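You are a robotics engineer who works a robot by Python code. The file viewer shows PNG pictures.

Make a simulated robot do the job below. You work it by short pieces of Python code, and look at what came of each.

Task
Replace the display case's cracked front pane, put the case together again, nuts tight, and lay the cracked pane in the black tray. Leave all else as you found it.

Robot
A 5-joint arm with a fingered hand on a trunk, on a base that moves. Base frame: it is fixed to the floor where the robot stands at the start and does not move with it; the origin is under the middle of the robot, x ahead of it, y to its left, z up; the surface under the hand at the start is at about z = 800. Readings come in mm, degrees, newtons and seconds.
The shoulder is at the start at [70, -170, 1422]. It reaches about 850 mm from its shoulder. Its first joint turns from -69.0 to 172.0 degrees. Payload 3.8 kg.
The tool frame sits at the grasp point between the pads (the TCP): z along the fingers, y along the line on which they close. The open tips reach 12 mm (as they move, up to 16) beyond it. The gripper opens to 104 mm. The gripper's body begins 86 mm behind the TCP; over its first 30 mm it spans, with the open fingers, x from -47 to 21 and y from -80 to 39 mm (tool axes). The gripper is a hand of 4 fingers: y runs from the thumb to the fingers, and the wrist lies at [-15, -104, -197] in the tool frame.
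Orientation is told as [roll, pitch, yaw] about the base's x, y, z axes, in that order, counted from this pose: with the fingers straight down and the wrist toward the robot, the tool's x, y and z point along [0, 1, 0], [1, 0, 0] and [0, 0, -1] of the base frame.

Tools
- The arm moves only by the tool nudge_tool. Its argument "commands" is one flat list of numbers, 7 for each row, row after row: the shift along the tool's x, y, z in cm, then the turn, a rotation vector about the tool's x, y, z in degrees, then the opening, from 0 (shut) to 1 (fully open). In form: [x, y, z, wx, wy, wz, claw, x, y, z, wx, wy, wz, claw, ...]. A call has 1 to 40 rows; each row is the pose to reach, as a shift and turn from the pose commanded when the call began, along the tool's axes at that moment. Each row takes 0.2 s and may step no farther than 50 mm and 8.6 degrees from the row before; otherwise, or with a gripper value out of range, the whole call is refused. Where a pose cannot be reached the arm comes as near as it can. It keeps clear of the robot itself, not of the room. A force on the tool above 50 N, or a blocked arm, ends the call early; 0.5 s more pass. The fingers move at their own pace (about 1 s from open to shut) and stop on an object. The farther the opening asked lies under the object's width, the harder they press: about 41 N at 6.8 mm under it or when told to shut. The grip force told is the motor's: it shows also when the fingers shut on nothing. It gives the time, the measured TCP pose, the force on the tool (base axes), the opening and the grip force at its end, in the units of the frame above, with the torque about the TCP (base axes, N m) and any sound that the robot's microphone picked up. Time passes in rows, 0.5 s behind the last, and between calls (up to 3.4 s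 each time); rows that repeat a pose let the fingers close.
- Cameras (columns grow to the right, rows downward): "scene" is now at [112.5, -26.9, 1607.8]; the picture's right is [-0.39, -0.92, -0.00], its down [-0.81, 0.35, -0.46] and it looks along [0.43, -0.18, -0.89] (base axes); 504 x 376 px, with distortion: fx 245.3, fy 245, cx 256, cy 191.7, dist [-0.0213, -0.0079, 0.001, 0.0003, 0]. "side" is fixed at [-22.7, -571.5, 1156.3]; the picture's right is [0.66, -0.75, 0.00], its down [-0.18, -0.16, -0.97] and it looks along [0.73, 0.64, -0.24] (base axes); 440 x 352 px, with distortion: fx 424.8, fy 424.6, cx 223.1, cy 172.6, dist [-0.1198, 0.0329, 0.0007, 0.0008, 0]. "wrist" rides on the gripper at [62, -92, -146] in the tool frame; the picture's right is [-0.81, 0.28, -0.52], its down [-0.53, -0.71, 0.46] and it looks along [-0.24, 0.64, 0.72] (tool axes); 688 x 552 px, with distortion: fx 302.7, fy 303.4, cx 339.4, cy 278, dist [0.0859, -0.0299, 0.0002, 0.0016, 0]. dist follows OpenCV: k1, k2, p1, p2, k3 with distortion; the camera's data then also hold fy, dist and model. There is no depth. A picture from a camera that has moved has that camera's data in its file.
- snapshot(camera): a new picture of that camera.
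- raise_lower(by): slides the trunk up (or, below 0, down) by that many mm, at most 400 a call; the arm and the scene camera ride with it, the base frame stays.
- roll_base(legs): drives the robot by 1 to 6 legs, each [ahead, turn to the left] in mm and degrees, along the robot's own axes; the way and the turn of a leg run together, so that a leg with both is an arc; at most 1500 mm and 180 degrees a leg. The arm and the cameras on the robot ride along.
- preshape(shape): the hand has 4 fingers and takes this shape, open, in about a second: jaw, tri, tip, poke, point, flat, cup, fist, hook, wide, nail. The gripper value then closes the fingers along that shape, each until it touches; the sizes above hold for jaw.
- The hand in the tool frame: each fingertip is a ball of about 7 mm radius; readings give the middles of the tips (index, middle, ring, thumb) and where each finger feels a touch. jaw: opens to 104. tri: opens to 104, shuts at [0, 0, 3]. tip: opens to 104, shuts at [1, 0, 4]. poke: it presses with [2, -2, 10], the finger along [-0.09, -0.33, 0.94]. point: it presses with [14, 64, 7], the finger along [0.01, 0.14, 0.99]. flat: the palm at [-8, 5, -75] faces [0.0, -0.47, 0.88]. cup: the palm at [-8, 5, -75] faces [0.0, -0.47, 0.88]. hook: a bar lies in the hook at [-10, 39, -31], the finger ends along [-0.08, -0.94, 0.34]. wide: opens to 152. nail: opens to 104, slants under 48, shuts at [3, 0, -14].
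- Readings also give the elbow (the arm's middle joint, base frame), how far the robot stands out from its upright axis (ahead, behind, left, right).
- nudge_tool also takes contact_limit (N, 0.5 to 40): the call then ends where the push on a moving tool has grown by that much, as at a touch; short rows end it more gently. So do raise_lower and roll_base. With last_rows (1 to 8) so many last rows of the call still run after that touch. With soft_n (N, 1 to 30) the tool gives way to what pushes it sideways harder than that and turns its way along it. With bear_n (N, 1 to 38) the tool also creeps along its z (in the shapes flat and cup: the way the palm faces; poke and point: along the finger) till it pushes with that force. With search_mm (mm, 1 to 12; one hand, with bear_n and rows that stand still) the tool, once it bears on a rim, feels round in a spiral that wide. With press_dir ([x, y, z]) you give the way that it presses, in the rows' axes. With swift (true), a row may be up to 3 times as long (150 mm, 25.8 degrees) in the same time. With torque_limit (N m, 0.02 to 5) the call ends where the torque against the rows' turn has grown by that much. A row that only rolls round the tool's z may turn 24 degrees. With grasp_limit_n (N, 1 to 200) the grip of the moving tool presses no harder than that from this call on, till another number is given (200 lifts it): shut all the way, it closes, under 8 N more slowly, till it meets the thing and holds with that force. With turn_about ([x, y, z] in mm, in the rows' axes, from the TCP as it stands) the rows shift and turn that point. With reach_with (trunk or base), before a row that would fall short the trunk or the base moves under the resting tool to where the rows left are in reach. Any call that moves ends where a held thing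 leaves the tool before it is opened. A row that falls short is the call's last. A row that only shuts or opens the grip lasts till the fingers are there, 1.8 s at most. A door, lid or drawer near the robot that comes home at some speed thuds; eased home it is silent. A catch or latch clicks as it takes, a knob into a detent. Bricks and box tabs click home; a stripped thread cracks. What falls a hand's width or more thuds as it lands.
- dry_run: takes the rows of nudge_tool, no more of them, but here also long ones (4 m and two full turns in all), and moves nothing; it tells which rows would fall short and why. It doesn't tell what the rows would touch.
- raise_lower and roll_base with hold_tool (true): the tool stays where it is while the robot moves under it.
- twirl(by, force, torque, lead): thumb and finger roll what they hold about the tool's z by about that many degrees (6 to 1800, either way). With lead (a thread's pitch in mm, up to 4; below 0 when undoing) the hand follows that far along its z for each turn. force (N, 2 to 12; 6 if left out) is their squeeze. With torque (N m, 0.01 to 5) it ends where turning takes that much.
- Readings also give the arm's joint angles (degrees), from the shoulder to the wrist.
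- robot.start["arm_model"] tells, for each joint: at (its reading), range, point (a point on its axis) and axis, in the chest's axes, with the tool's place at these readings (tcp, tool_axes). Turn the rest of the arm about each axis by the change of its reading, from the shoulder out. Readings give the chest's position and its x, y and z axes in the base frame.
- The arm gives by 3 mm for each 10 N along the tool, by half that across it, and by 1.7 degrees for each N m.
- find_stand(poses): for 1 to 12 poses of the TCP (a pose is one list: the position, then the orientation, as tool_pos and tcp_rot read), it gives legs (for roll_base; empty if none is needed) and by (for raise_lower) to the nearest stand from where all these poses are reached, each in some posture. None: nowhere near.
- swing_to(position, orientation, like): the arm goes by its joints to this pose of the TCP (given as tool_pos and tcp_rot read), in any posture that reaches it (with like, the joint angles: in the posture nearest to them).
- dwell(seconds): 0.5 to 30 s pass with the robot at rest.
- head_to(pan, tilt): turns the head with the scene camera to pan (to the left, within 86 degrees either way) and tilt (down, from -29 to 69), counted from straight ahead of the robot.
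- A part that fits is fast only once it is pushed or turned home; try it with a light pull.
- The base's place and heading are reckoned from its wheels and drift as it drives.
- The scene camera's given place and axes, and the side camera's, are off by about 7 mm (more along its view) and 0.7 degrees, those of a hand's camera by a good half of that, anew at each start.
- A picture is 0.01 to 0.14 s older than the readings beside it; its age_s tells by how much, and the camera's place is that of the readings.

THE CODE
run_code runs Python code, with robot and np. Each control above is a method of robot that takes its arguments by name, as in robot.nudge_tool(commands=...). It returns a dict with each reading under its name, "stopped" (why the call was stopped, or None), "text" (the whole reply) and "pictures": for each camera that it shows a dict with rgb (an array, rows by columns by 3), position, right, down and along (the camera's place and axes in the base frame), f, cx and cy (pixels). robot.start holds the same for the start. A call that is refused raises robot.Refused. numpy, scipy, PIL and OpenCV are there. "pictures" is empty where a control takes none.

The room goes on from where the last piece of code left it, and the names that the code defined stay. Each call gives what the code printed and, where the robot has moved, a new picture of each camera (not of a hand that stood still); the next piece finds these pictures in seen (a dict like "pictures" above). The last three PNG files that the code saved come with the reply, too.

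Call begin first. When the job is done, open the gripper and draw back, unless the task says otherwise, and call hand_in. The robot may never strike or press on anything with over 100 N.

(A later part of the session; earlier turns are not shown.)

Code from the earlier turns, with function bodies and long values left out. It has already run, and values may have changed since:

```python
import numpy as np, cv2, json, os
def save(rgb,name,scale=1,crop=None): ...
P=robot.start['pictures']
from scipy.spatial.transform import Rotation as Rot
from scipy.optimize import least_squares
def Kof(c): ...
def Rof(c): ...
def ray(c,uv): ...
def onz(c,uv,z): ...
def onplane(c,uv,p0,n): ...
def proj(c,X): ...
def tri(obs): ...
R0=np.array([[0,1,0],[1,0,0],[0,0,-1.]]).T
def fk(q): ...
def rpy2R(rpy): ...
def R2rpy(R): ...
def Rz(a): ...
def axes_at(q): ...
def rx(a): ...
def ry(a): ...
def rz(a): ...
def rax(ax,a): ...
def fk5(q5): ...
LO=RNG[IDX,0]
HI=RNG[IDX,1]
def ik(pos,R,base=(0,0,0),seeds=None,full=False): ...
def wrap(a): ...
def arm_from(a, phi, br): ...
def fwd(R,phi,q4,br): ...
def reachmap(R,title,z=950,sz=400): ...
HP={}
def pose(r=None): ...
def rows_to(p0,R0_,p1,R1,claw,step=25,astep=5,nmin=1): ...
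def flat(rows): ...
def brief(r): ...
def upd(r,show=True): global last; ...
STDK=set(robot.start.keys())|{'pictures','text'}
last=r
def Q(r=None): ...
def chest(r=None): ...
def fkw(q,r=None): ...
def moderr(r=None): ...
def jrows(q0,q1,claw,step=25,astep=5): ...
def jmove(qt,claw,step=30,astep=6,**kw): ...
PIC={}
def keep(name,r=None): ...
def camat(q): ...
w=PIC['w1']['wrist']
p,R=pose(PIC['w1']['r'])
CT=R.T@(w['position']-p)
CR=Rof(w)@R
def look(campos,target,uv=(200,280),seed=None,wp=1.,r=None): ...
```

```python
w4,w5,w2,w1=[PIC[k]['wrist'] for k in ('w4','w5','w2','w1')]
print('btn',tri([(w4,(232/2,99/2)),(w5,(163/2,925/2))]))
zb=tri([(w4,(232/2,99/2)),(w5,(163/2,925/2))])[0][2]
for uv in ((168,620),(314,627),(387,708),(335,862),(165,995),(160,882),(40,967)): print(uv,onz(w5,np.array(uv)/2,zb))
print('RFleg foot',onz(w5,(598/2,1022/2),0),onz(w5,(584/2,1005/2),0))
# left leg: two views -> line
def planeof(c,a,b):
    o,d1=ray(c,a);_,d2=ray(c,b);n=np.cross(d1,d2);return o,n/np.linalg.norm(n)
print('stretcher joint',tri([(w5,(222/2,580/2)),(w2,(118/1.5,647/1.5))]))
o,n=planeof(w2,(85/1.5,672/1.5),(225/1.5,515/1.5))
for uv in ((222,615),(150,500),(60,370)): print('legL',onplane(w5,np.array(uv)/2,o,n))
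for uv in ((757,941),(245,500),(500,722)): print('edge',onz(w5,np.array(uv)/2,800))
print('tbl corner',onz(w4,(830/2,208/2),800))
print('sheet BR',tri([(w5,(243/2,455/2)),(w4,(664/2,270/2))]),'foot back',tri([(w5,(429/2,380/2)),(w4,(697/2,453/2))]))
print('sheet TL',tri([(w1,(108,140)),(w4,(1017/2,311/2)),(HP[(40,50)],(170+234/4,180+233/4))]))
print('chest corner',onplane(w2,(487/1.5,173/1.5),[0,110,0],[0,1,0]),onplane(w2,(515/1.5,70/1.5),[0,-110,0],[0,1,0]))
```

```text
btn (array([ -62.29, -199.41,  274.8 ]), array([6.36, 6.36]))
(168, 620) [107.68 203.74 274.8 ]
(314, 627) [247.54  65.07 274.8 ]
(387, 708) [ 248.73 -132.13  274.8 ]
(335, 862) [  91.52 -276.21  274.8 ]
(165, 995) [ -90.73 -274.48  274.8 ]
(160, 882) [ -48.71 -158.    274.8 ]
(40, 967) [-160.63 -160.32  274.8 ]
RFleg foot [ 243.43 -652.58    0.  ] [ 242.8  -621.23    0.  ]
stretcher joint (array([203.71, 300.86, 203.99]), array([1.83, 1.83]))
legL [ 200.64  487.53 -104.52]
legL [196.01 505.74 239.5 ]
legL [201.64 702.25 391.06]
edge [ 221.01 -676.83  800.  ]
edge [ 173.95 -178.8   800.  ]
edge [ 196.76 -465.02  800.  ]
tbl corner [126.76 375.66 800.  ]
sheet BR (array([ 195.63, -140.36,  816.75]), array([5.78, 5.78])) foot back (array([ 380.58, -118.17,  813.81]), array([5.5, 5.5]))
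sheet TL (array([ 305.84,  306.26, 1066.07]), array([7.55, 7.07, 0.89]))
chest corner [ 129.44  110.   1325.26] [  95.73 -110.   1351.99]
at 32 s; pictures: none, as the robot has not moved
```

```python
AL=5.1
def T2B(p): p=np.array(p,float); return Rz(AL)@np.r_[p,0][:3]
def B2T(p): p=np.array(p,float); return Rz(-AL)@np.r_[p,0][:3]
from scipy.spatial import cKDTree
ph2,q42=np.meshgrid(np.radians(np.arange(-180,180,.5)),np.radians(np.arange(2,144,1.)))
TREES={}
def tree(yaw):
    yaw=int(round(yaw))
    if yaw not in TREES:
        p,q,E=fwd(rpy2R([0,0,yaw]),ph2,q42,1)
        mg=np.minimum(q-LO,HI-q).min(-1); ok=(mg>0)&(q[...,1]>55)&(p[...,2]<-130)&(q[...,0]<0)
        TREES[yaw]=(cKDTree(p[ok][:,:2]),p[ok],q[ok],mg[ok],E[ok])
    return TREES[yaw]
def chk(stand,pt,yawT):
    pl=Rz(-stand[2])@(np.array(pt,float)-[stand[0],stand[1],0]); t,p,q,mg,E=tree(yawT-stand[2])
    d,i=t.query(pl[:2])
    if d>6: return -1,None,None
    return mg[i],pt[2]-p[i][2],q[i]
def base_clear(st):
    pts=[(x,y) for x in (178,230) for y in (285,350,-625,-680)]+[(x,795) for x in range(-900,-80,40)]+[(-90,795)]
    pl=(np.array(pts,float)-st[:2])@Rz(-st[2])[:2,:2].T; ax,ay=np.abs(pl).T
    d1=np.maximum(np.maximum(ax-275,ay-275),(ax+ay-390)/1.414); d2=np.maximum(ax-105,ay-310)
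    return np.minimum(d1,d2).min()
nuts={'FR':(404,-348,975),'BR':(551,-348,975),'FL':(404,-100,975),'BL':(551,-100,975)}
res=[]
for th in range(0,75,5):
    best=[]
    for x in range(-200,1,20):
        for y in range(-400,300,20):
            st=np.array([x,y,th],float)
            if base_clear(st)<25: continue
            mn=min(max(chk(st,n,th+yw)[0] for yw in (10,20,30)) for n in nuts.values())
            fr=chk(st,(478,-224,960),90)[0]; pa=chk(st,(404,-224,950),0)[0]
            best.append((mn,fr,pa,x,y))
    b=np.array(best)
    print(th,'nuts',b[np.argmax(b[:,0])],'nuts+frame',b[np.argmax(b[:,:2].min(1))],'nuts+pane',b[np.argmax(b[:,[0,2]].min(1))],'all',b[np.argmax(b[:,:3].min(1))])
print('spare')
for th in range(-10,35,5):
    b=[(chk(np.array([x,y,th]),(484,198,950),0)[0],base_clear(np.array([x,y,th],float)),x,y) for x in range(-200,1,10) for y in range(200,600,10)]
    b=np.array(b); s=np.minimum(b[:,0]*4,b[:,1]); print(th,b[np.argmax(s)])
```

```text
0 nuts [  -1.   -1.   -1. -200. -400.] nuts+frame [  -1.   -1.   -1. -200. -400.] nuts+pane [  -1.   -1.   -1. -200. -400.] all [  -1.   -1.   -1. -200. -400.]
5 nuts [  -1.   -1.   -1. -200. -400.] nuts+frame [  -1.   -1.   -1. -200. -400.] nuts+pane [  -1.   -1.   -1. -200. -400.] all [  -1.   -1.   -1. -200. -400.]
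10 nuts [   1.17   -1.     10.04 -100.    120.  ] nuts+frame [  0.24  17.55  10.28 -60.    80.  ] nuts+pane [   1.17   -1.     10.04 -100.    120.  ] all [  0.24  17.55  10.28 -60.    80.  ]
15 nuts [  12.89   15.46   10.57 -100.    140.  ] nuts+frame [  12.89   15.46   10.57 -100.    140.  ] nuts+pane [ 10.72  11.82  11.12 -40.    60.  ] all [ 10.72  11.82  11.12 -40.    60.  ]
20 nuts [  12.89   17.85    8.52 -140.    100.  ] nuts+frame [  12.89   17.85    8.52 -140.    100.  ] nuts+pane [  12.26    9.57   11.96 -100.    160.  ] all [  12.26   11.33   10.62 -100.    100.  ]
25 nuts [  12.63   16.54    5.72 -160.     40.  ] nuts+frame [  12.63   16.54    5.72 -160.     40.  ] nuts+pane [  11.94    8.7    11.71 -120.    120.  ] all [  11.94    9.98   10.31 -120.     80.  ]
30 nuts [  12.42   15.44    2.79 -180.      0.  ] nuts+frame [  12.42   15.44    2.79 -180.      0.  ] nuts+pane [  11.41    6.05   14.46 -120.    120.  ] all [  11.68    9.2    10.1  -140.     60.  ]
35 nuts [  12.31   16.04   -1.   -200.    -60.  ] nuts+frame [  12.31   16.04   -1.   -200.    -60.  ] nuts+pane [  11.14    7.29   12.49 -140.     40.  ] all [  11.41    8.61   10.01 -160.     40.  ]
40 nuts [  12.21   16.51   -1.   -200.   -140.  ] nuts+frame [  12.21   16.51   -1.   -200.   -140.  ] nuts+pane [  10.91    7.24   12.87 -160.     20.  ] all [  10.97    8.44    8.45 -160.    -20.  ]
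45 nuts [  12.     16.09   -1.   -200.   -200.  ] nuts+frame [  12.     16.09   -1.   -200.   -200.  ] nuts+pane [  10.74    7.74   10.6  -180.    -20.  ] all [  10.8     8.17    7.95 -180.    -40.  ]
50 nuts [  11.94   16.37   -1.   -200.   -260.  ] nuts+frame [  11.94   16.37   -1.   -200.   -260.  ] nuts+pane [  10.33    7.47   11.4  -180.    -60.  ] all [  10.33    7.47   11.4  -180.    -60.  ]
55 nuts [  11.79   16.51   -1.   -200.   -320.  ] nuts+frame [  11.79   16.51   -1.   -200.   -320.  ] nuts+pane [   9.97    7.41   11.61 -180.   -100.  ] all [   9.39    7.76   22.74 -120.   -180.  ]
60 nuts [  11.84   16.15   -1.   -180.   -380.  ] nuts+frame [  11.84   16.15   -1.   -180.   -380.  ] nuts+pane [   9.59    7.69    9.49 -180.   -140.  ] all [   9.59    7.69    9.49 -180.   -140.  ]
65 nuts [  11.63   15.03   -1.   -200.   -400.  ] nuts+frame [  11.63   15.03   -1.   -200.   -400.  ] nuts+pane [   9.12    8.13   19.98 -160.   -200.  ] all [   8.61    8.26   20.38 -100.   -260.  ]
70 nuts [  11.02   13.32   -1.   -200.   -400.  ] nuts+frame [  11.02   13.32   -1.   -200.   -400.  ] nuts+pane [   8.9     8.62   12.04 -180.   -200.  ] all [   8.9     8.62   12.04 -180.   -200.  ]
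spare
-10 [  -1.     82.63 -200.    200.  ]
-5 [  -1.     94.15 -200.    200.  ]
0 [  -1.  103. -200.  200.]
5 [  2.59   4.67 -80.   480.  ]
10 [   4.84   16.44 -110.    460.  ]
15 [   3.38   14.99 -100.    450.  ]
20 [   3.32   15.06 -110.    460.  ]
25 [   3.7    19.58 -100.    450.  ]
30 [   5.7    20.12 -100.    460.  ]
at 32 s; pictures: none, as the robot has not moved
```

```python
def Rx(a): return Rot.from_euler('x',a,degrees=True).as_matrix()
def Ry(a): return Rot.from_euler('y',a,degrees=True).as_matrix()
SHEET=np.array([[182+148*s,y,810+256*s] for s in np.linspace(0,1,14) for y in np.linspace(-152,282,23)])
def segd(a,b,X):
    d=b-a;t=np.clip((X-a)@d/(d@d),0,1);return np.linalg.norm(X-a-t[:,None]*d,axis=1).min()
def armclear(st,q,h,X=None):
    X=SHEET if X is None else X
    p,R,pp=fk5(q); Rb=Rz(st[2]); f=lambda v:Rb@v+[st[0],st[1],h]
    s,e,w=f(pp[1]),f(pp[2]),f(pp[3])
    return np.array([segd(s,e,X)-60,segd(e,w,X)-48,segd(w,f(p+R@[-12,-20,-90]),X)-48,segd(f(p+R@[0,-60,-150]),f(p+R@CT),X)-25,segd(f(p+R@[0,-55,-90]),f(p+R@[0,-25,0]),X)-18])
def gtrees(Rl):
    p,q,E=fwd(Rl,ph2,q42,1); mg=np.minimum(q-LO,HI-q).min(-1); out=[]
    for m in ((q[...,1]>55)&(q[...,0]<-10),(q[...,1]<=75)&(q[...,0]>=-10)&(q[...,0]<75)):
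        ok=(mg>0)&(p[...,2]<-100)&m
        out.append((cKDTree(p[ok][:,:2]),p[ok],q[ok],mg[ok]) if ok.sum()>10 else None)
    return out
def search(pt,Rt,ths,xs,ys,hmax,fams=(0,1)):
    out=[]
    for th in ths:
        tr=gtrees(Rz(-th)@Rt)
        for x in xs:
            for y in ys:
                st=np.array([x,y,th],float); bc=base_clear(st)
                if bc<20: continue
                pl=Rz(-th)@(np.array(pt,float)-[x,y,0])
                for f in fams:
                    if tr[f] is None: continue
                    t,p,q,mg=tr[f]; d,i=t.query(pl[:2])
                    if d>5 or pt[2]-p[i][2]>hmax or mg[i]<3: continue
                    h=pt[2]-p[i][2]; ac=armclear(st,q[i],h)
                    out.append((min(mg[i]*5,bc,ac[:2].min()),f,x,y,th,h,mg[i],bc,*ac,*q[i]))
    out.sort(key=lambda a:-a[0]); return np.array(out)
np.set_printoptions(precision=0)
for roll in (0,10,20,30):
    Rt=Rx(roll)@R0
    o=search((484,198,940),Rt,range(-10,61,10),range(-240,-40,20),range(60,520,20),1400)
    for f in (0,1):
        print('spare roll',roll,'fam',f); print(o[o[:,1]==f][:3] if len(o) else None)
    o=search((404,-224,940),Rt,range(0,51,10),range(-200,-20,20),range(-200,300,20),1320,(0,))
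    print('case roll',roll); print(o[:3])
np.set_printoptions(precision=2)
```

```text
spare roll 0 fam 0
[[  20.    0. -100.  460.   30. 1381.    6.   20.  266.   38.   34.   40.   86.  -60.  101.  101.  -29.  126.]
 [  18.    0. -160.  440.   40. 1397.    4.   47.  270.   38.   34.   39.   86.  -62.   96.   89.  -22.  130.]
 [  18.    0. -140.  420.   40. 1400.    4.   47.  268.   40.   36.   42.   89.  -62.   96.   94.  -27.  130.]]
spare roll 0 fam 1
[[  22.    1. -240.  120.   40. 1399.   46.  151.  144.   22.   33.   39.   85.   26.   23.   70.  -66.   36.]
 [  17.    1. -240.  240.   20. 1365.   35.  133.  156.   17.   34.   40.   87.   34.   12.   68.  -67.   17.]
 [  17.    1. -220.  120.   40. 1386.   44.  136.  125.   17.   36.   42.   89.   23.   23.   77.  -71.   37.]]
case roll 0
[[  65.    0. -200.  280.    0. 1164.   13.  103.  275.   69.   39.    4.   61.  -53.  133.   67.   23.  133.]
 [  65.    0. -180.  240.    0. 1207.   13.   83.  291.   70.   42.    4.   64.  -53.  133.   79.   11.  133.]
 [  65.    0. -180.  260.    0. 1202.   13.   83.  288.   69.   39.    4.   61.  -53.  131.   76.   14.  131.]]
spare roll 10 fam 0
[[  36.    0. -240.  440.   40. 1334.    8.   47.  249.   36.   34.   46.   90.  -58.  100.   71.    2.  138.]
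 [  36.    0. -220.  380.   50. 1394.   10.   78.  254.   36.   34.   46.   90.  -56.   86.   75.   -7.  133.]
 [  36.    0. -220.  380.   20. 1232.    8.   75.  251.   36.   34.   46.   89.  -57.  139.   86.   -3.  161.]]
spare roll 10 fam 1
[[  10.    1. -200.  100.   30. 1382.   34.  145.  131.   10.   32.   44.   88.   26.   11.   77.  -66.   32.]
 [  10.    1. -180.  160.   20. 1385.   27.  104.  141.   10.   32.   45.   88.   25.    4.   79.  -66.   23.]
 [   8.    1. -160.  120.   30. 1397.   34.  100.  123.    8.   33.   46.   89.   18.   11.   86.  -68.   33.]]
case roll 10
[[  83.    0. -180.  240.    0. 1144.   17.   83.  278.   92.   61.   24.   75.  -46.  130.   74.   26.  136.]
 [  83.    0. -180.  260.    0. 1129.   18.   83.  267.   92.   61.   23.   76.  -46.  129.   69.   31.  136.]
 [  83.    0. -180.  280.    0. 1110.   18.   83.  256.   94.   63.   26.   78.  -46.  129.   63.   37.  135.]]
spare roll 20 fam 0
[[  28.    0. -160.  100.   60. 1356.    6.   99.  242.   28.   27.   48.   92.  -60.  103.  104.  -37.  164.]
 [  28.    0. -140.  200.   50. 1356.   14.   48.  219.   28.   27.   47.   91.  -52.   93.  107.  -34.  144.]
 [  28.    0. -220.  240.   50. 1345.   12.  125.  232.   28.   27.   47.   91.  -54.   97.   89.  -16.  148.]]
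spare roll 20 fam 1
[[ -24.    1. -100.   60.   30. 1320.   27.   78.   57.  -24.   25.   46.   90.   15.    4.  106.  -80.   37.]
 [ -30.    1.  -60.   80.   30. 1308.   27.   34.   35.  -30.   25.   45.   89.    9.    4.  117.  -85.   38.]
 [ -50.    1.  -80.   60.   30. 1174.    7.   61.  -50.  -38.   27.   47.   92.   29.    4.  121. -108.   36.]]
case roll 20
[[ 115.    0. -200.   60.   10. 1199.   23.  136.  323.  118.   82.   49.   91.  -43.  124.   97.    4.  145.]
 [ 114.    0. -180.   40.   10. 1212.   23.  130.  322.  118.   82.   49.   91.  -43.  123.  103.   -2.  144.]
 [ 114.    0. -120.  -20.   10. 1230.   23.  145.  306.  116.   80.   48.   89.  -43.  123.  121.  -20.  144.]]
spare roll 30 fam 0
[[  16.    0. -120.  160.   40. 1251.   11.   34.  188.   16.   16.   47.   94.  -46.  113.  119.  -34.  161.]
 [  16.    0. -240.  120.   50. 1258.    4.  155.  204.   16.   16.   47.   94.  -50.  112.   93.  -16.  168.]
 [  16.    0. -180.   80.   60. 1331.   19.  123.  187.   16.   16.   47.   94.  -47.   91.  101.  -30.  153.]]
spare roll 30 fam 1
[]
case roll 30
[[ 138.    0. -140.    0.   10. 1209.   28.  140.  314.  142.   99.   74.  102.  -38.  114.  112.   -4.  142.]
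 [ 135.    0. -160.   20.   10. 1195.   28.  135.  318.  142.  100.   74.  102.  -38.  116.  106.    3.  144.]
 [ 133.    0. -200.   80.   10. 1163.   27.  133.  316.  140.   97.   71.   99.  -37.  117.   91.   18.  145.]]
at 32 s; pictures: none, as the robot has not moved
```

```python
def base_clear(st):
    pts=[(x,y) for x in (178,230) for y in (285,350,-625,-680)]+[(x,795) for x in range(-900,-80,40)]+[(-90,795)]+[(-740,y) for y in range(-1400,-400,50)]
    Rm=Rz(-st[2])[:2,:2].T
    pl=(np.array(pts,float)-st[:2])@Rm; ax,ay=np.abs(pl).T
    d1=np.maximum(np.maximum(ax-275,ay-275),(ax+ay-390)/1.414); d2=np.maximum(ax-105,ay-310)
    col=np.array([[-30,130],[-30,-130],[-230,130],[-230,-130],[135,110],[135,-110],[70,-230],[130,-170]])@Rm.T+st[:2]
    return min(np.minimum(d1,d2).min(),160-col[:,0].max())
np.set_printoptions(precision=0)
for roll in (-10,0,10):
    Rt=Rx(roll)@Rz(180)@R0
    o=search((484,198,940),Rt,range(50,121,10),range(-240,20,20),range(-500,200,20),1400,(0,))
    print('spare roll',roll); print(o[:4])
    o=search((404,-224,940),Rt,range(50,121,10),range(-300,0,20),range(-900,-200,20),1320,(0,))
    print('case roll',roll); print(o[:4])
o=search((484,198,940),R0,range(10,61,10),range(-340,-200,10),range(0,400,10),1400,(1,)); print(o[:6])
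np.set_printoptions(precision=2)
```

```text
spare roll -10
[]
case roll -10
[]
spare roll 0
[[  25.    0. -100.  -20.   60. 1161.    5.   26.  115.  154.  129.  189.  191.  -59.  142.   61.   87.   32.]
 [  24.    0. -120.  -80.   70. 1129.    5.   40.   77.  108.  130.  191.  192.  -61.  135.   45.   98.   35.]
 [  22.    0. -120.  -20.   60. 1110.    4.   46.   79.  114.  129.  190.  191.  -58.  143.   52.   97.   33.]
 [  11.    0. -100. -160.   80. 1054.    6.   21.   11.   46.  130.  190.  191.  -57.  132.   33.  109.   43.]]
case roll 0
[[  45.    0. -180. -520.   70. 1112.    9.   62.  218.  137.   69.  129.  134.  -57.  137.   50.   96.   38.]
 [  39.    0. -160. -520.   70. 1161.    8.   44.  244.  145.   69.  129.  133.  -58.  136.   59.   86.   37.]
 [  39.    0. -180. -580.   80. 1083.    8.   50.  200.  129.   69.  129.  134.  -58.  131.   36.  105.   42.]
 [  36.    0. -160. -540.   70. 1053.    7.   37.  224.  139.   70.  130.  135.  -50.  140.   52.   99.   44.]]
spare roll 10
[[  57.    0. -140.    0.   60. 1110.   11.   66.   82.  111.  131.  191.  193.  -55.  136.   53.   95.   25.]
 [  45.    0. -120.    0.   60. 1169.    9.   46.  123.  153.  130.  190.  192.  -57.  135.   62.   84.   23.]
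 [  43.    0. -120.  -20.   60. 1061.    9.   46.   56.   99.  129.  190.  191.  -48.  138.   57.   96.   30.]
 [  41.    0. -120. -140.   80. 1151.    8.   41.   85.  114.  129.  190.  191.  -58.  123.   45.   92.   31.]]
case roll 10
[[  68.    0. -200. -520.   70. 1049.   14.   81.  231.  151.   77.  142.  140.  -48.  133.   48.  100.   35.]
 [  62.    0. -180. -520.   70. 1133.   14.   62.  260.  160.   78.  142.  141.  -52.  131.   59.   86.   32.]
 [  61.    0. -220. -500.   70. 1062.   12.  107.  214.  144.   78.  142.  141.  -52.  131.   42.  103.   32.]
 [  54.    0. -160. -440.   60. 1178.   11.   75.  276.  165.   79.  143.  142.  -53.  136.   73.   75.   26.]]
[[  38.    1. -340.   10.   60. 1386.    9.  266.  209.   38.   36.   42.   89.   54.   36.   11.  -39.   35.]
 [  37.    1. -310.  260.   20. 1397.   10.  163.  221.   37.   35.   41.   88.   59.   13.   12.  -35.   11.]
 [  37.    1. -330.    0.   60. 1397.   16.  256.  201.   37.   36.   41.   88.   50.   35.   18.  -42.   38.]
 [  37.    1. -340.    0.   60. 1378.   14.  266.  201.   37.   35.   41.   88.   53.   36.   16.  -43.   36.]
 [  37.    1. -340.  140.   40. 1389.   15.  228.  211.   37.   35.   41.   88.   55.   25.   17.  -40.   24.]
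 [  37.    1. -320.  260.   20. 1373.   11.  172.  216.   37.   36.   41.   88.   61.   13.   13.  -38.   11.]]
at 32 s; pictures: none, as the robot has not moved
```

```python
for k in ('w1','w2','w3','w4','w5'):
    r_=PIC[k]['r']; w=PIC[k]['wrist']; p,R=pose(r_); pm,Rm=fkw(Q(r_),r_)
    print(k,'cam in read tool',R.T@(w['position']-p),'in fk tool',Rm.T@(w['position']-pm),'rot read',Rot.from_matrix(Rof(w)@R@CR.T).as_rotvec(degrees=True),'rot fk',Rot.from_matrix(Rof(w)@Rm@CR.T).as_rotvec(degrees=True))
w=P['wrist']; r_=robot.start; p,R=pose(r_); pm,Rm=fkw(Q(r_),r_); print(R.T@(w['position']-p),Rm.T@(w['position']-pm))
def ikq(xy,R,seed=None,r=None):
    """joint angles with tool at odometry xy and orientation R; returns q, z (at present trunk height)"""
    c,A=chest(r); q=np.array(Q(r) if seed is None else seed,float)
    def res(q):
        p,Rr,_=fk5(q); p=c+A@p; return np.r_[p[:2]-np.array(xy)[:2],200*Rot.from_matrix(A@Rr@R.T).as_rotvec()]
    for it in range(40):
        f=res(q)
        if np.linalg.norm(f)<1e-3: break
        J=np.array([(res(q+1e-3*e)-f)/1e-3 for e in np.eye(5)]).T
        d=-np.linalg.solve(J.T@J+1e-6*np.eye(5),J.T@f); m=np.abs(d).max()
        q=q+d*min(1,10/m)
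    else: raise RuntimeError(f'no ik {xy} {q}')
    return q,(c+A@fk5(q)[0])[2]
LO2=LO.copy();LO2[0]=-68.5
def path_xy(xy,R1,step=20,astep=4):
    q=Q(); p0_,R0_=fkw(q); w=Rot.from_matrix(R0_.T@R1).as_rotvec(); d=np.array(xy)[:2]-p0_[:2]
    n=max(1,int(np.ceil(max(np.linalg.norm(d)/step,np.degrees(np.linalg.norm(w))/astep))))
    qs=[q];ps=[(p0_,R0_)]
    for i in range(1,n+1):
        Ri=R0_@Rot.from_rotvec(w*i/n).as_matrix(); q,z=ikq(p0_[:2]+d*i/n,Ri,q)
        if np.any(q<LO2) or np.any(q>HI): raise RuntimeError(f'limit {q}')
        qs.append(q); ps.append(fkw(q))
    return qs,ps
def rows_of(ps,claw):
    pa,Ra=ps[0]
    return [[*(Ra.T@(p-pa)/10),*Rot.from_matrix(Ra.T@R).as_rotvec(degrees=True),claw] for p,R in ps[1:]]
q,z=ikq([520,-450],rpy2R([0,0,10]),[-53,113,100,-10,113]); print(q,z)
rows,ps=jrows(Q(),q,1); c,A=chest(); print(np.array([c+A@p for p,_ in ps]))
```

```text
w1 cam in read tool [  61.05  -91.13 -145.3 ] in fk tool [  60.42  -91.54 -145.5 ] rot read [ 0.  0. -0.] rot fk [ 0.05 -0.1  -0.1 ]
w2 cam in read tool [  61.54  -93.   -146.28] in fk tool [  62.05  -93.37 -144.93] rot read [-0.02 -0.14  0.04] rot fk [ 0.05 -0.18  0.03]
w3 cam in read tool [  63.46  -90.11 -146.25] in fk tool [  63.93  -90.05 -146.6 ] rot read [ 0.16 -0.21 -0.01] rot fk [ 0.12 -0.15 -0.11]
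w4 cam in read tool [  61.53  -92.56 -145.95] in fk tool [  61.59  -91.6  -145.95] rot read [ 0.01 -0.13 -0.  ] rot fk [ 0.08 -0.16  0.05]
w5 cam in read tool [  61.8   -91.48 -145.73] in fk tool [  62.49  -91.68 -145.09] rot read [-0.04 -0.08  0.07] rot fk [-0.03 -0.13 -0.03]
[  62.16  -92.   -146.19] [  62.02  -92.05 -145.45]
[-49.73 121.66  90.41   6.63 113.83] 1160.5054773152362
[[ 165.88 -587.31 1060.25]
 [ 189.64 -586.3  1060.43]
 [ 213.13 -584.43 1061.36]
 [ 236.29 -581.72 1062.99]
 [ 259.05 -578.18 1065.31]
 [ 281.35 -573.85 1068.29]
 [ 303.13 -568.75 1071.9 ]
 [ 324.34 -562.92 1076.09]
 [ 344.93 -556.39 1080.85]
 [ 364.85 -549.2  1086.13]
 [ 384.07 -541.38 1091.91]
 [ 402.53 -532.98 1098.14]
 [ 420.21 -524.04 1104.79]
 [ 437.08 -514.6  1111.83]
 [ 453.1  -504.7  1119.23]
 [ 468.27 -494.4  1126.96]
 [ 482.55 -483.74 1134.98]
 [ 495.94 -472.75 1143.26]
 [ 508.43 -461.49 1151.78]
 [ 520.   -450.   1160.51]]
at 32 s; pictures: none, as the robot has not moved
```

```python
CLAW=1
def settle(t=0.6,show=False): return upd(robot.dwell(seconds=t),show)
def shot(name,cams=('wrist',),t=0.6):
    r=settle(t); d={}
    for cam in cams: d[cam]=r['pictures'].get(cam) or robot.snapshot(camera=cam)['pictures'][cam]
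    d['r']={k:v for k,v in r.items() if k!='pictures'}; PIC[name]=d; return d[cams[0]]
def amove(xy,R1,claw=None,step=20,astep=4,show=True,**kw):
    claw=CLAW if claw is None else claw
    while True:
        qs,ps=path_xy(xy,R1,step,astep)
        r=upd(robot.nudge_tool(commands=flat(rows_of(ps[:39],claw)),**kw),show and len(ps)<=39)
        if len(ps)<=39 or r['stopped']: return r
r=jmove(q,1); shot('c1',('wrist','side','scene'))
for nm,xy,yaw in (('c2',(500,-330),20),('c3',(440,-280),70),('c4',(440,-300),10)):
    qs,ps=path_xy(xy,rpy2R([0,0,yaw])); print('min z',min(p[2] for p,_ in ps))
    amove(xy,rpy2R([0,0,yaw])); shot(nm,('wrist','side','scene'))
save(np.vstack([np.hstack([PIC[k]['wrist']['rgb'] for k in ks]) for ks in (('c1','c2'),('c3','c4'))]),'a.png',1.3)
```

```text
t 35.9 pos [520.0, -449.8, 1158.8] rot [0.0, 0.0, 10.0] F [-0.5, 0.9, -0.1] w 103.6 g 0.1 q [-49.8, 121.6, 90.7, 6.2, 113.8] h 1471.9 base [-0.1, 0.9, 0.0]  
   >> joints allow a turn about the tool's z of : [0.0, 0.0]
   >> mean force : [0.35, 0.05, -0.08]
min z 1158.6246132416513
t 38.5 pos [497.6, -328.5, 1176.1] rot [0.0, -0.3, 20.1] F [0.0, 0.4, 0.3] w 103.6 g 0.1 q [-44.7, 128.6, 110.6, -5.2, 113.4] h 1471.5 base [-0.1, 0.9, 0.0]  
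   >> joints allow a turn about the tool's z of : [0.0, 0.0]
   >> mean force : [-0.04, -0.11, -0.09]
min z 1178.7010004391943
t 42.1 pos [441.0, -281.0, 1207.2] rot [0.1, 0.2, 70.3] F [-0.3, -0.2, -1.1] w 103.6 g 0.0 q [-41.0, 130.0, 108.2, 29.2, 75.3] h 1470.4 base [-0.1, 0.9, 0.0]  
   >> joints allow a turn about the tool's z of : [0.0, 0.0]
   >> mean force : [-0.06, 0.28, -0.06]
min z 1138.8683040508827
t 46.5 pos [439.6, -300.8, 1139.7] rot [0.1, 0.1, 9.8] F [-0.6, -0.6, 0.9] w 103.6 g 0.2 q [-49.4, 125.3, 125.2, -27.9, 117.6] h 1472.4 base [-0.1, 0.9, 0.0]  
   >> joints allow a turn about the tool's z of : [0.0, 0.0]
   >> mean force : [-0.06, 0.17, 0.22]
at 47 s; pictures: scene, wrist, side, a.png
```

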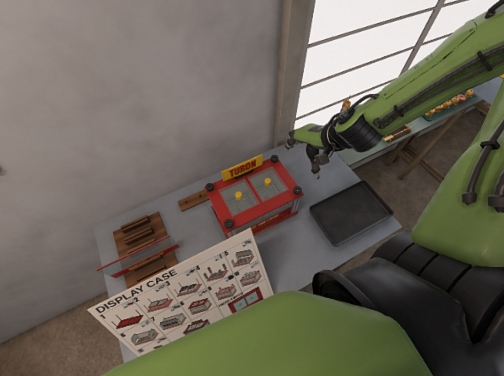

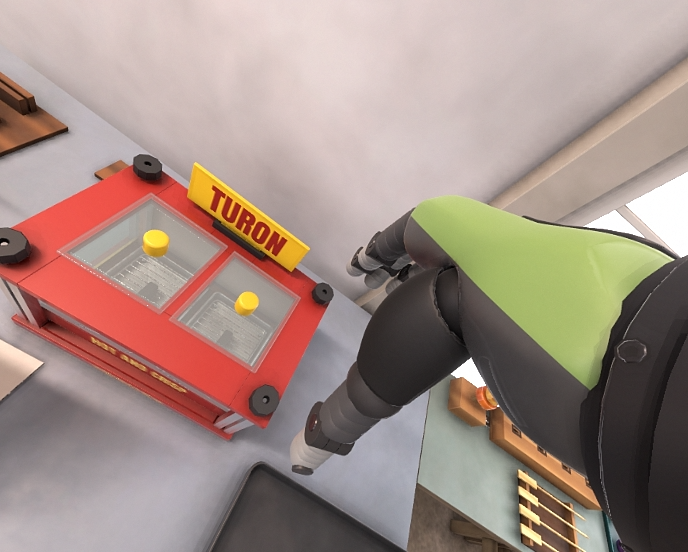

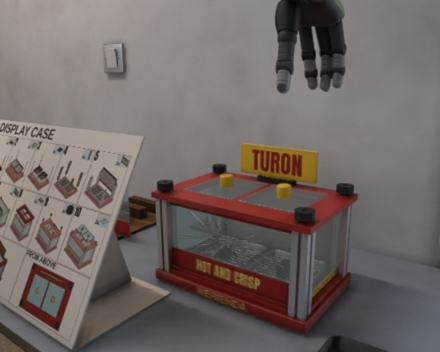

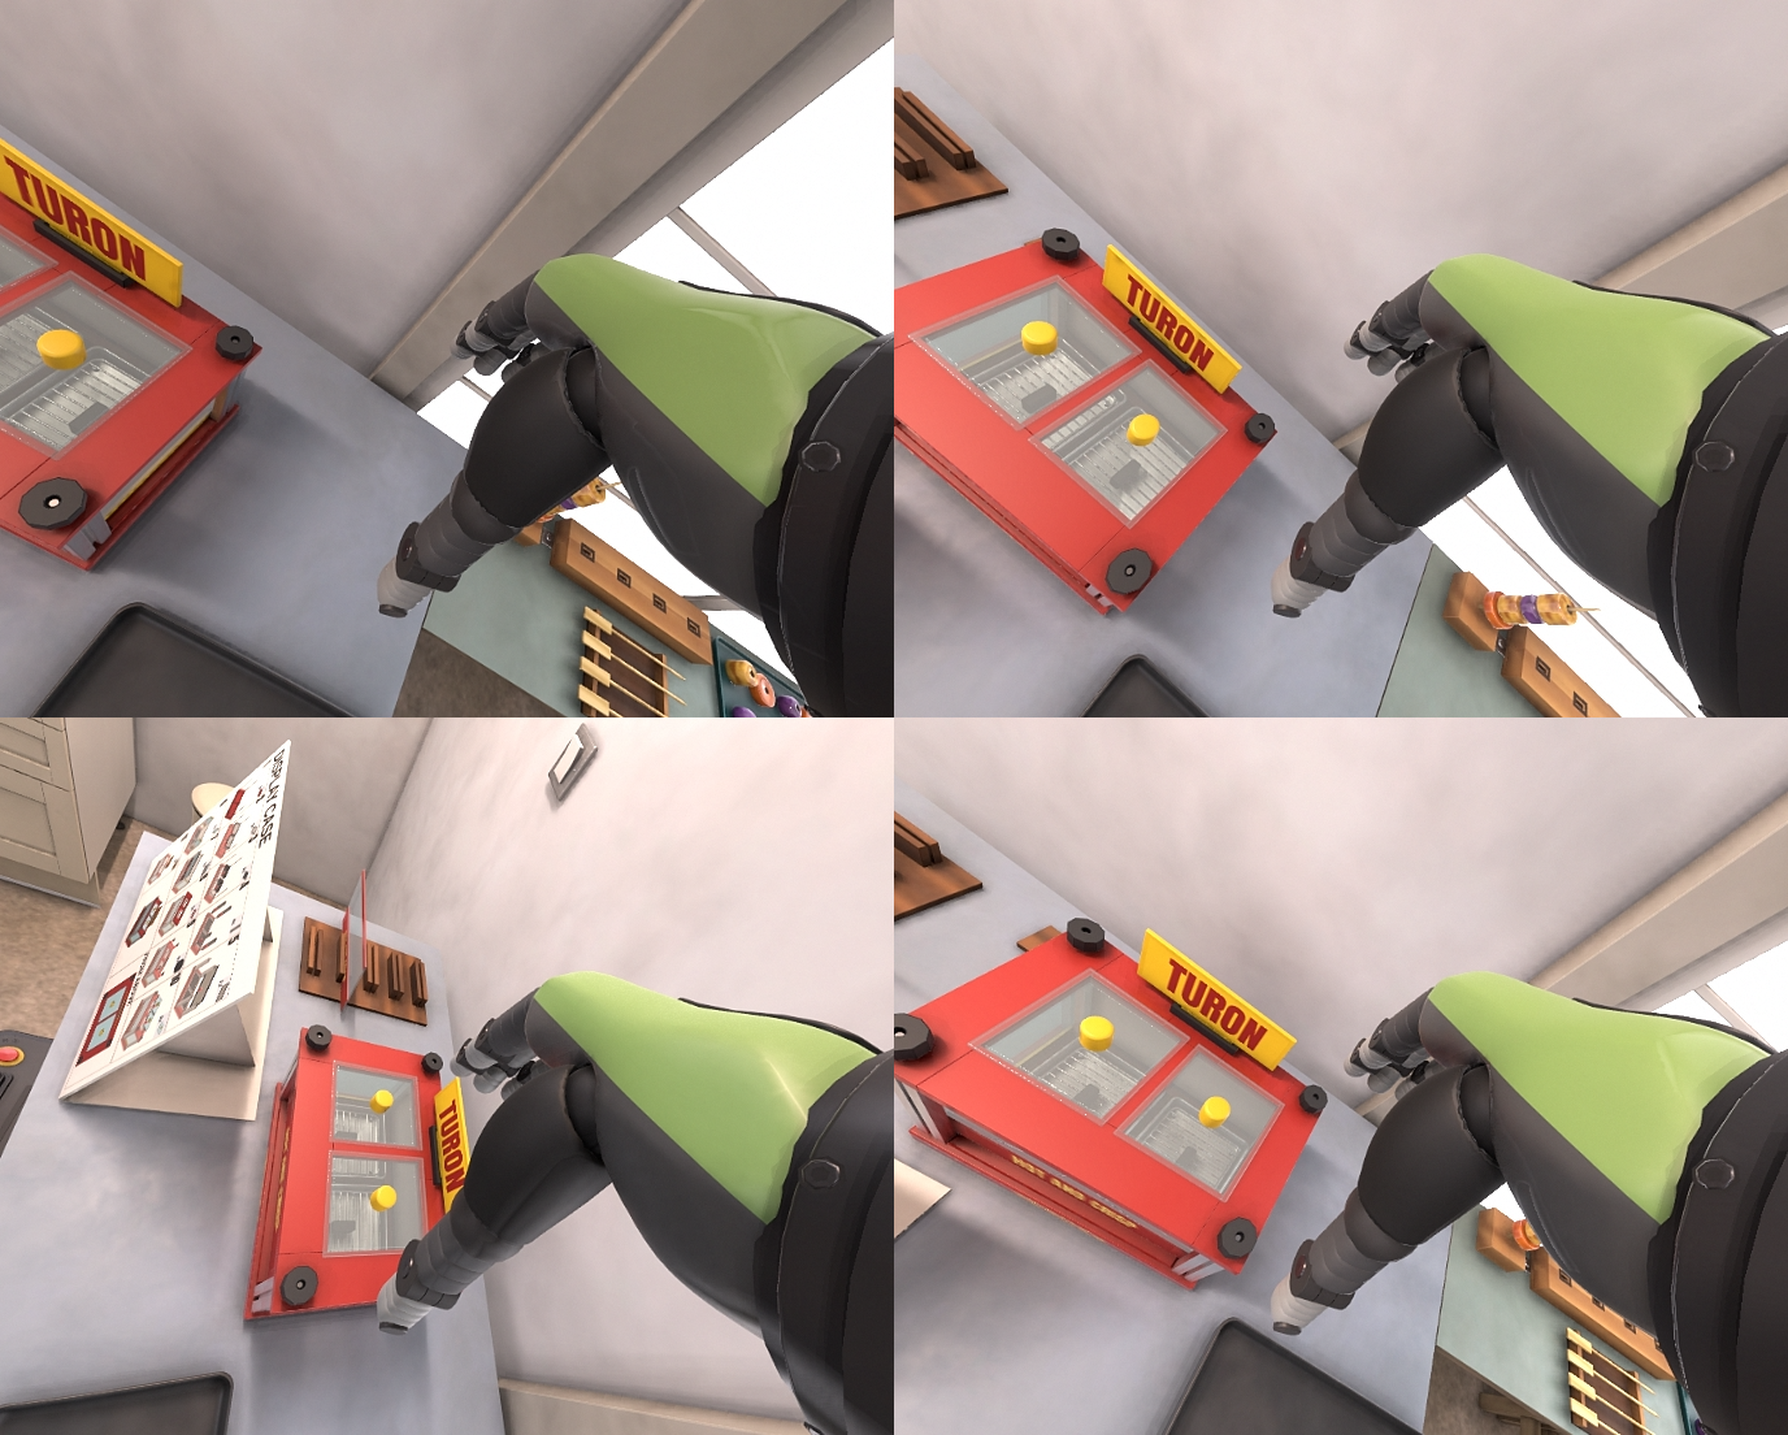

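```python
STDK|={'mean force',"joints allow a turn about the tool's z of"}
raw={'c1':((0,0),dict(nBR=(235,341),nFR=(53,501),sTR=(182,262),fBR=(262,347),kR=(60,343),RBL=(70,272),RBR=(192,349),RFR=(62,459))),
'c2':((894,0),dict(nBL=(1060,240),nBR=(1261,426),nFR=(1130,569),kL=(1039,333),kR=(1143,427),sTL=(1108,245),sTR=(1241,370),LBL=(1058,275),LBR=(1139,351),LFR=(1020,427),LFL=(908,339),RBL=(1146,359),RBR=(1227,434),RFR=(1131,527),RFL=(1031,438),fBR=(1277,431),fFR=(1124,611))),
'c3':((0,717.6),dict(nFL=(318,1036),nBL=(433,1061),nFR=(299,1284),kL=(381,1097),kR=(383,1195),LFL=(332,1062),LBL=(418,1077),LBR=(420,1150),LFR=(330,1144),RFL=(329,1152),RFR=(323,1256),fFR=(273,1318))),
'c4':((894,717.6),dict(nFL=(900,1031),nBL=(1085,931),nBR=(1315,1097),nFR=(1240,1237),kL=(1096,1027),kR=(1215,1107),sTL=(1146,929),sTR=(1297,1043),LBL=(1092,968),LBR=(1188,1040),LFR=(1103,1125),LFL=(968,1045),RBL=(1198,1047),RBR=(1284,1107),RFR=(1223,1200),RFL=(1115,1132),fFR=(1240,1272),fBR=(1328,1100)))}
OBS=[]
for k,(o,d) in raw.items():
    for n,uv in d.items(): OBS.append((k,n,(np.array(uv)-o)/1.3-.5))
PIC['s0']={'wrist':P['wrist'],'side':P['side'],'scene':P['scene'],'r':{k:v for k,v in robot.start.items() if k!='pictures'}}
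for n,uv in dict(nFR=(620,637),nBR=(686,430),nBL=(232,133),kL=(297,303),kR=(537,443),sTL=(358,108),sTR=(655,314),LBL=(254,209),LBR=(460,337),LFR=(349,476),LFL=(61,333),RBL=(476,347),RBR=(639,445),RFR=(582,594),RFL=(370,487),fFR=(628,697)).items(): OBS.append(('s0',n,np.array(uv)/2-.5))
for n,uv in dict(nFL=(411,174),nBL=(534,154),nBR=(727,259),nFR=(626,303),kL=(531,189),kR=(620,240),sTL=(573,118),sTR=(697,179),fFR=(632,336),fBR=(746,279)).items(): OBS.append(('w5',n,np.array(uv)/2-.5))
for n,uv in dict(nFL=(276,200),nBL=(332,162),nBR=(458,183),kL=(334,185),kR=(389,197),sTL=(349,139),sTR=(427,147)).items(): OBS.append(('w1',n,np.array(uv)-.5))
def corr(c,he):
    R=Rof(c); d=dict(c); R2=Rot.from_rotvec(np.radians(he[3:6])).as_matrix()@R
    d['position']=c['position']+R.T@he[:3]; d['right'],d['down'],d['along']=R2; return d
names=sorted({n for _,n,_ in OBS})
X0={n:tri([(PIC[k]['wrist'],uv) for k,m,uv in OBS if m==n])[0] for n in names}
def res(x):
    he=x[:6]; X=dict(zip(names,x[6:].reshape(-1,3))); cs={k:corr(PIC[k]['wrist'],he) for k in {o[0] for o in OBS}}
    return np.r_[np.concatenate([proj(cs[k],X[n])[0]-uv for k,n,uv in OBS]),he[:3]/6,he[3:]/.6]
x0=np.r_[np.zeros(6),np.concatenate([X0[n] for n in names])]
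print('rms0',np.sqrt(np.mean(res(x0)**2)))
z=least_squares(res,x0,loss='soft_l1'); print('rms',np.sqrt(np.mean(z.fun**2)),'he',z.x[:6],'sd',np.sqrt(np.diag(np.linalg.inv(z.jac.T@z.jac)))[:6]*.6)
HE=z.x[:6]; XP=dict(zip(names,z.x[6:].reshape(-1,3)))
for n in names: print(n,XP[n],B2T(XP[n]))
rr=z.fun[:-6].reshape(-1,2)
for k in ('s0','w1','w5','c1','c2','c3','c4'): print(k,rr[[o[0]==k for o in OBS]].mean(0))
```

```text
rms0 1.0067221172169787
rms 0.7519830368222298 he [-0.95  0.7   3.24  0.2   0.14 -0.42] sd [0.91 0.87 0.54 0.08 0.11 0.07]
LBL [554.02 -73.18 954.09] [ 545.32 -122.14  954.09]
LBR [ 556.07 -175.11  959.44] [ 538.3  -223.85  959.44]
LFL [442.65 -82.77 954.14] [ 433.54 -121.8   954.14]
LFR [ 452.72 -182.53  953.05] [ 434.7  -222.05  953.05]
RBL [ 556.29 -184.93  959.73] [ 537.65 -233.65  959.73]
RBR [ 563.49 -284.28  962.45] [ 535.98 -333.24  962.45]
RFL [ 453.61 -191.99  952.21] [ 434.75 -231.56  952.21]
RFR [ 459.55 -292.07  957.01] [ 431.76 -331.76  957.01]
fBR [ 606.52 -317.24  958.98] [ 575.91 -369.9   958.98]
fFR [ 425.2  -333.89  956.81] [ 393.83 -370.36  956.81]
kL [ 499.77 -128.26  975.51] [ 486.39 -172.18  975.51]
kR [ 507.45 -237.47  977.06] [ 484.33 -281.64  977.06]
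nBL [568.72 -52.77 971.78] [ 561.77 -103.12  971.78]
nBR [ 587.34 -302.58  974.02] [ 558.12 -353.6   974.02]
nFL [420.03 -64.69 971.4 ] [ 412.61 -101.78  971.4 ]
nFR [ 439.1  -314.29  973.84] [ 409.42 -352.08  973.84]
sTL [ 573.34 -102.8  1019.44] [ 561.93 -153.36 1019.44]
sTR [ 583.32 -252.63 1023.28] [ 558.55 -303.48 1023.28]
s0 [-0.12 -0.26]
w1 [0.09 0.26]
w5 [-0.24 -0.18]
c1 [0.42 0.18]
c2 [-0.45 -0.47]
c3 [0.2  0.04]
c4 [0.26 0.48]
at 47 s; pictures: none, as the robot has not moved
```

```python
cc={k:corr(PIC[k]['wrist'],HE) for k in ('s0','w1','w2','w4','w5','c1','c2','c3','c4')}
def m13(uv,o=(0,0)): return (np.array(uv)-o)/1.3-.5
O2,O3,O4=(894,0),(0,717.6),(894,717.6)
def TT(name,obs):
    X,e=tri([(cc[k],uv) for k,uv in obs]); print(name,B2T(X),e); return B2T(X)
TT('sheet foot back R',[('c3',m13((257,1120),O3)),('c4',m13((951,1190),O4)),('w5',(429/2,380/2)),('s0',(74/2,648/2))])
TT('sheet BR',[('c3',m13((58,1100),O3)),('w5',(243/2,455/2)),('w4',(664/2,270/2))])
TT('sheet TR',[('c3',m13((245,997),O3)),('w5',(335/2,66/2)),('w2',(497/1.5,470/1.5))])
TT('sheet TL',[('c3',m13((290,740),O3)),('w1',(108,140)),('w4',(1017/2,311/2))])
TT('case base FR bottom',[('c1',m13((89,573))),('w5',(609/2,483/2)),('s0',(527/2,767/2)),('c4',m13((1196,1291),O4))])
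TT('tray BL',[('c1',m13((133,603))),('w5',(638/2,496/2)),('s0',(593/2,798/2)),('c4',m13((1232,1318),O4)),('w4',(551/2,583/2))])
TT('tray FL',[('w5',(503/2,600/2)),('w4',(479/2,369/2))])
print('tray BR',B2T(onz(cc['w4'],(160/2,857/2),820)))
TT('rack BR',[('c2',m13((1008,190),O2)),('c3',m13((427,1023),O3)),('c4',m13((982,884),O4))])
print('rack FR',B2T(onz(cc['c3'],m13((299,989),O3),808)))
print('table back edge',B2T(onz(cc['c1'],m13((370,380)),800)),B2T(onz(cc['c3'],m13((505,1434),O3),800)),'right edge',B2T(onz(cc['c1'],m13((405,680)),800)))
print('skewer stand',B2T(onz(cc['c2'],m13((1443,612),O2),800)))
TT('spare top L',[('c3',m13((364,872),O3)),('w2',(470/1.5,483/1.5))])
print(B2T(tri([(cc['c3'],m13((364,872),O3)),(HP[(0,60)],(110+138/4,130+326/4))])[0]),B2T(tri([(cc['c3'],m13((364,978),O3)),(HP[(0,60)],(110+431/4,130+300/4))])[0]))
tasks=[('FL',(412,-102,967),(60,75,90)),('BL',(562,-103,967),(15,30,45)),('FR',(409,-352,967),(30,45,60)),('BR',(558,-354,967),(10,25,40)),('kL',(486,-172,970),(30,45,60)),('kR',(484,-282,970),(30,45,60)),('pk1',(260,-230,820),(45,60,90)),('pk2',(260,-345,820),(45,60,90)),('frame',(485,-228,950),(90,))]
def table(st,tasks=tasks):
    st=np.array(st,float); print('stand',st,'clear',round(base_clear(st)))
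    for n,p,ys in tasks:
        s=''
        for y in ys:
            m,h,q=chk(st,p,y); s+=f' | {y}: '+('-' if m<0 else f'm{m:.0f} h{h:.0f} c{armclear(st,q,h).min():.0f}')
        print('  ',n,(Rz(-st[2])@(np.array(p)-[st[0],st[1],0]))[:2].round(),s)
for st in ((-140,-20,30),(-130,40,25),(-150,-80,40)): table(st)
```

```text
sheet foot back R [ 377.09 -139.17  794.47] [3.81 1.73 0.06 2.17]
sheet BR [ 187.14 -141.88  804.54] [0.51 6.55 6.2 ]
sheet TR [ 331.37 -147.49 1062.5 ] [0.54 2.51 2.87]
sheet TL [ 335.57  268.59 1065.09] [1.99 6.99 6.45]
case base FR bottom [ 393.38 -374.41  805.24] [3.48 1.92 1.16 2.56]
tray BL [ 386.03 -416.15  826.19] [0.85 5.32 0.95 1.86 4.67]
tray FL [ 217.86 -412.88  822.07] [4.36 4.36]
tray BR [ 387.88 -680.88  820.  ]
rack BR [658.13  96.94 808.85] [3.91 4.57 1.68]
rack FR [415.99  99.78 808.  ]
table back edge [ 719.68 -480.35  800.  ] [ 721.59 -525.82  800.  ] right edge [ 430.2  -691.45  800.  ]
skewer stand [ 643.06 -744.68  800.  ]
spare top L [498.64 245.01 931.21] [31.48 31.48]
[486.56 310.12 915.71] [495.    81.12 895.81]
stand [-140.  -20.   30.] clear 102
   FL [ 437. -347.]  | 60: m17 h1320 c23 | 75: m18 h1309 c27 | 90: m17 h1293 c41
   BL [ 566. -423.]  | 15: m1 h1325 c112 | 30: m13 h1261 c105 | 45: m16 h1211 c107
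   FR [ 309. -562.]  | 30: m13 h1445 c176 | 45: m11 h1428 c188 | 60: m9 h1407 c191
   BR [ 437. -638.]  | 10: m8 h1334 c184 | 25: m12 h1309 c199 | 40: m14 h1270 c225
   kL [ 466. -445.]  | 30: m13 h1340 c45 | 45: m16 h1329 c54 | 60: m17 h1309 c77
   kR [ 409. -539.]  | 30: m13 h1378 c114 | 45: m14 h1364 c141 | 60: m13 h1342 c169
   pk1 [ 241. -382.]  | 45: m8 h1334 c54 | 60: m5 h1322 c55 | 90: -
   pk2 [ 184. -481.]  | 45: m8 h1370 c169 | 60: m3 h1349 c171 | 90: -
   frame [ 437. -493.]  | 90: m13 h1257 c146
stand [-130.   40.   25.] clear 100
   FL [ 431. -358.]  | 60: m17 h1328 c23 | 75: m17 h1314 c26 | 90: m16 h1299 c40
   BL [ 567. -422.]  | 15: m6 h1300 c112 | 30: m15 h1244 c106 | 45: m16 h1194 c107
   FR [ 323. -583.]  | 30: m13 h1423 c174 | 45: m11 h1402 c187 | 60: m9 h1378 c189
   BR [ 457. -648.]  | 10: m9 h1302 c184 | 25: m13 h1266 c199 | 40: m15 h1206 c199
   kL [ 469. -452.]  | 30: m14 h1334 c45 | 45: m16 h1319 c56 | 60: m17 h1300 c78
   kR [ 420. -551.]  | 30: m13 h1361 c114 | 45: m14 h1342 c140 | 60: m14 h1312 c170
   pk1 [ 239. -410.]  | 45: m7 h1336 c52 | 60: m4 h1324 c57 | 90: -
   pk2 [ 191. -514.]  | 45: m7 h1352 c170 | 60: m2 h1332 c168 | 90: -
   frame [ 444. -503.]  | 90: m13 h1226 c147
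stand [-150.  -80.   40.] clear 101
   FL [ 416. -378.]  | 60: m15 h1353 c23 | 75: m15 h1346 c26 | 90: m14 h1334 c41
   BL [ 531. -475.]  | 15: - | 30: m8 h1311 c104 | 45: m15 h1275 c106
   FR [ 253. -568.]  | 30: m15 h1490 c173 | 45: m12 h1473 c185 | 60: m9 h1451 c189
   BR [ 366. -665.]  | 10: m7 h1381 c183 | 25: m11 h1364 c202 | 40: m13 h1338 c226
   kL [ 428. -479.]  | 30: m11 h1374 c44 | 45: m14 h1367 c56 | 60: m14 h1358 c76
   kR [ 356. -562.]  | 30: m13 h1420 c114 | 45: m13 h1410 c142 | 60: m12 h1392 c166
   pk1 [ 218. -378.]  | 45: m11 h1363 c56 | 60: m6 h1343 c57 | 90: -
   pk2 [ 144. -467.]  | 45: - | 60: m5 h1379 c172 | 90: -
   frame [ 391. -522.]  | 90: m10 h1313 c147
at 47 s; pictures: none, as the robot has not moved
```

```python
amove((490,-470),rpy2R([0,0,20]))
r=upd(robot.roll_base(legs=[[-150,30],[0,5.1]]))
shot('n1',('wrist','side','scene')); brief(last); print(B2T(last['robot x, y, heading'][:2]),last['stands out'])
save(PIC['n1']['wrist']['rgb'],'a.png',2)
```

```text
t 49.4 pos [491.4, -468.7, 1148.8] rot [-0.2, -0.1, 19.8] F [-0.1, 0.1, -0.8] w 103.6 g 0.1 q [-48.9, 115.2, 86.9, 16.1, 99.7] h 1472.5 base [-0.1, 0.9, 0.0]  
t 52.2 pos [535.1, -129.4, 1150.0] rot [-0.2, -0.1, 55.7] F [0.3, -0.8, 0.1] w 103.6 g 0.2 q [-48.9, 115.3, 87.0, 16.0, 99.7] h 1473.7 base [-135.4, -36.7, 35.9]  
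t 52.8 pos [534.7, -130.5, 1148.1] rot [-0.2, -0.1, 55.7] F [0.3, 0.7, -0.4] w 103.6 g 0.1 q [-48.9, 115.3, 87.0, 16.0, 99.7] h 1472.1 base [-135.4, -36.7, 35.9]  
[-138.13  -24.52    0.  ] [570.0, 272.0, 309.0, 572.0]
at 53 s; pictures: scene, wrist, side, a.png
```

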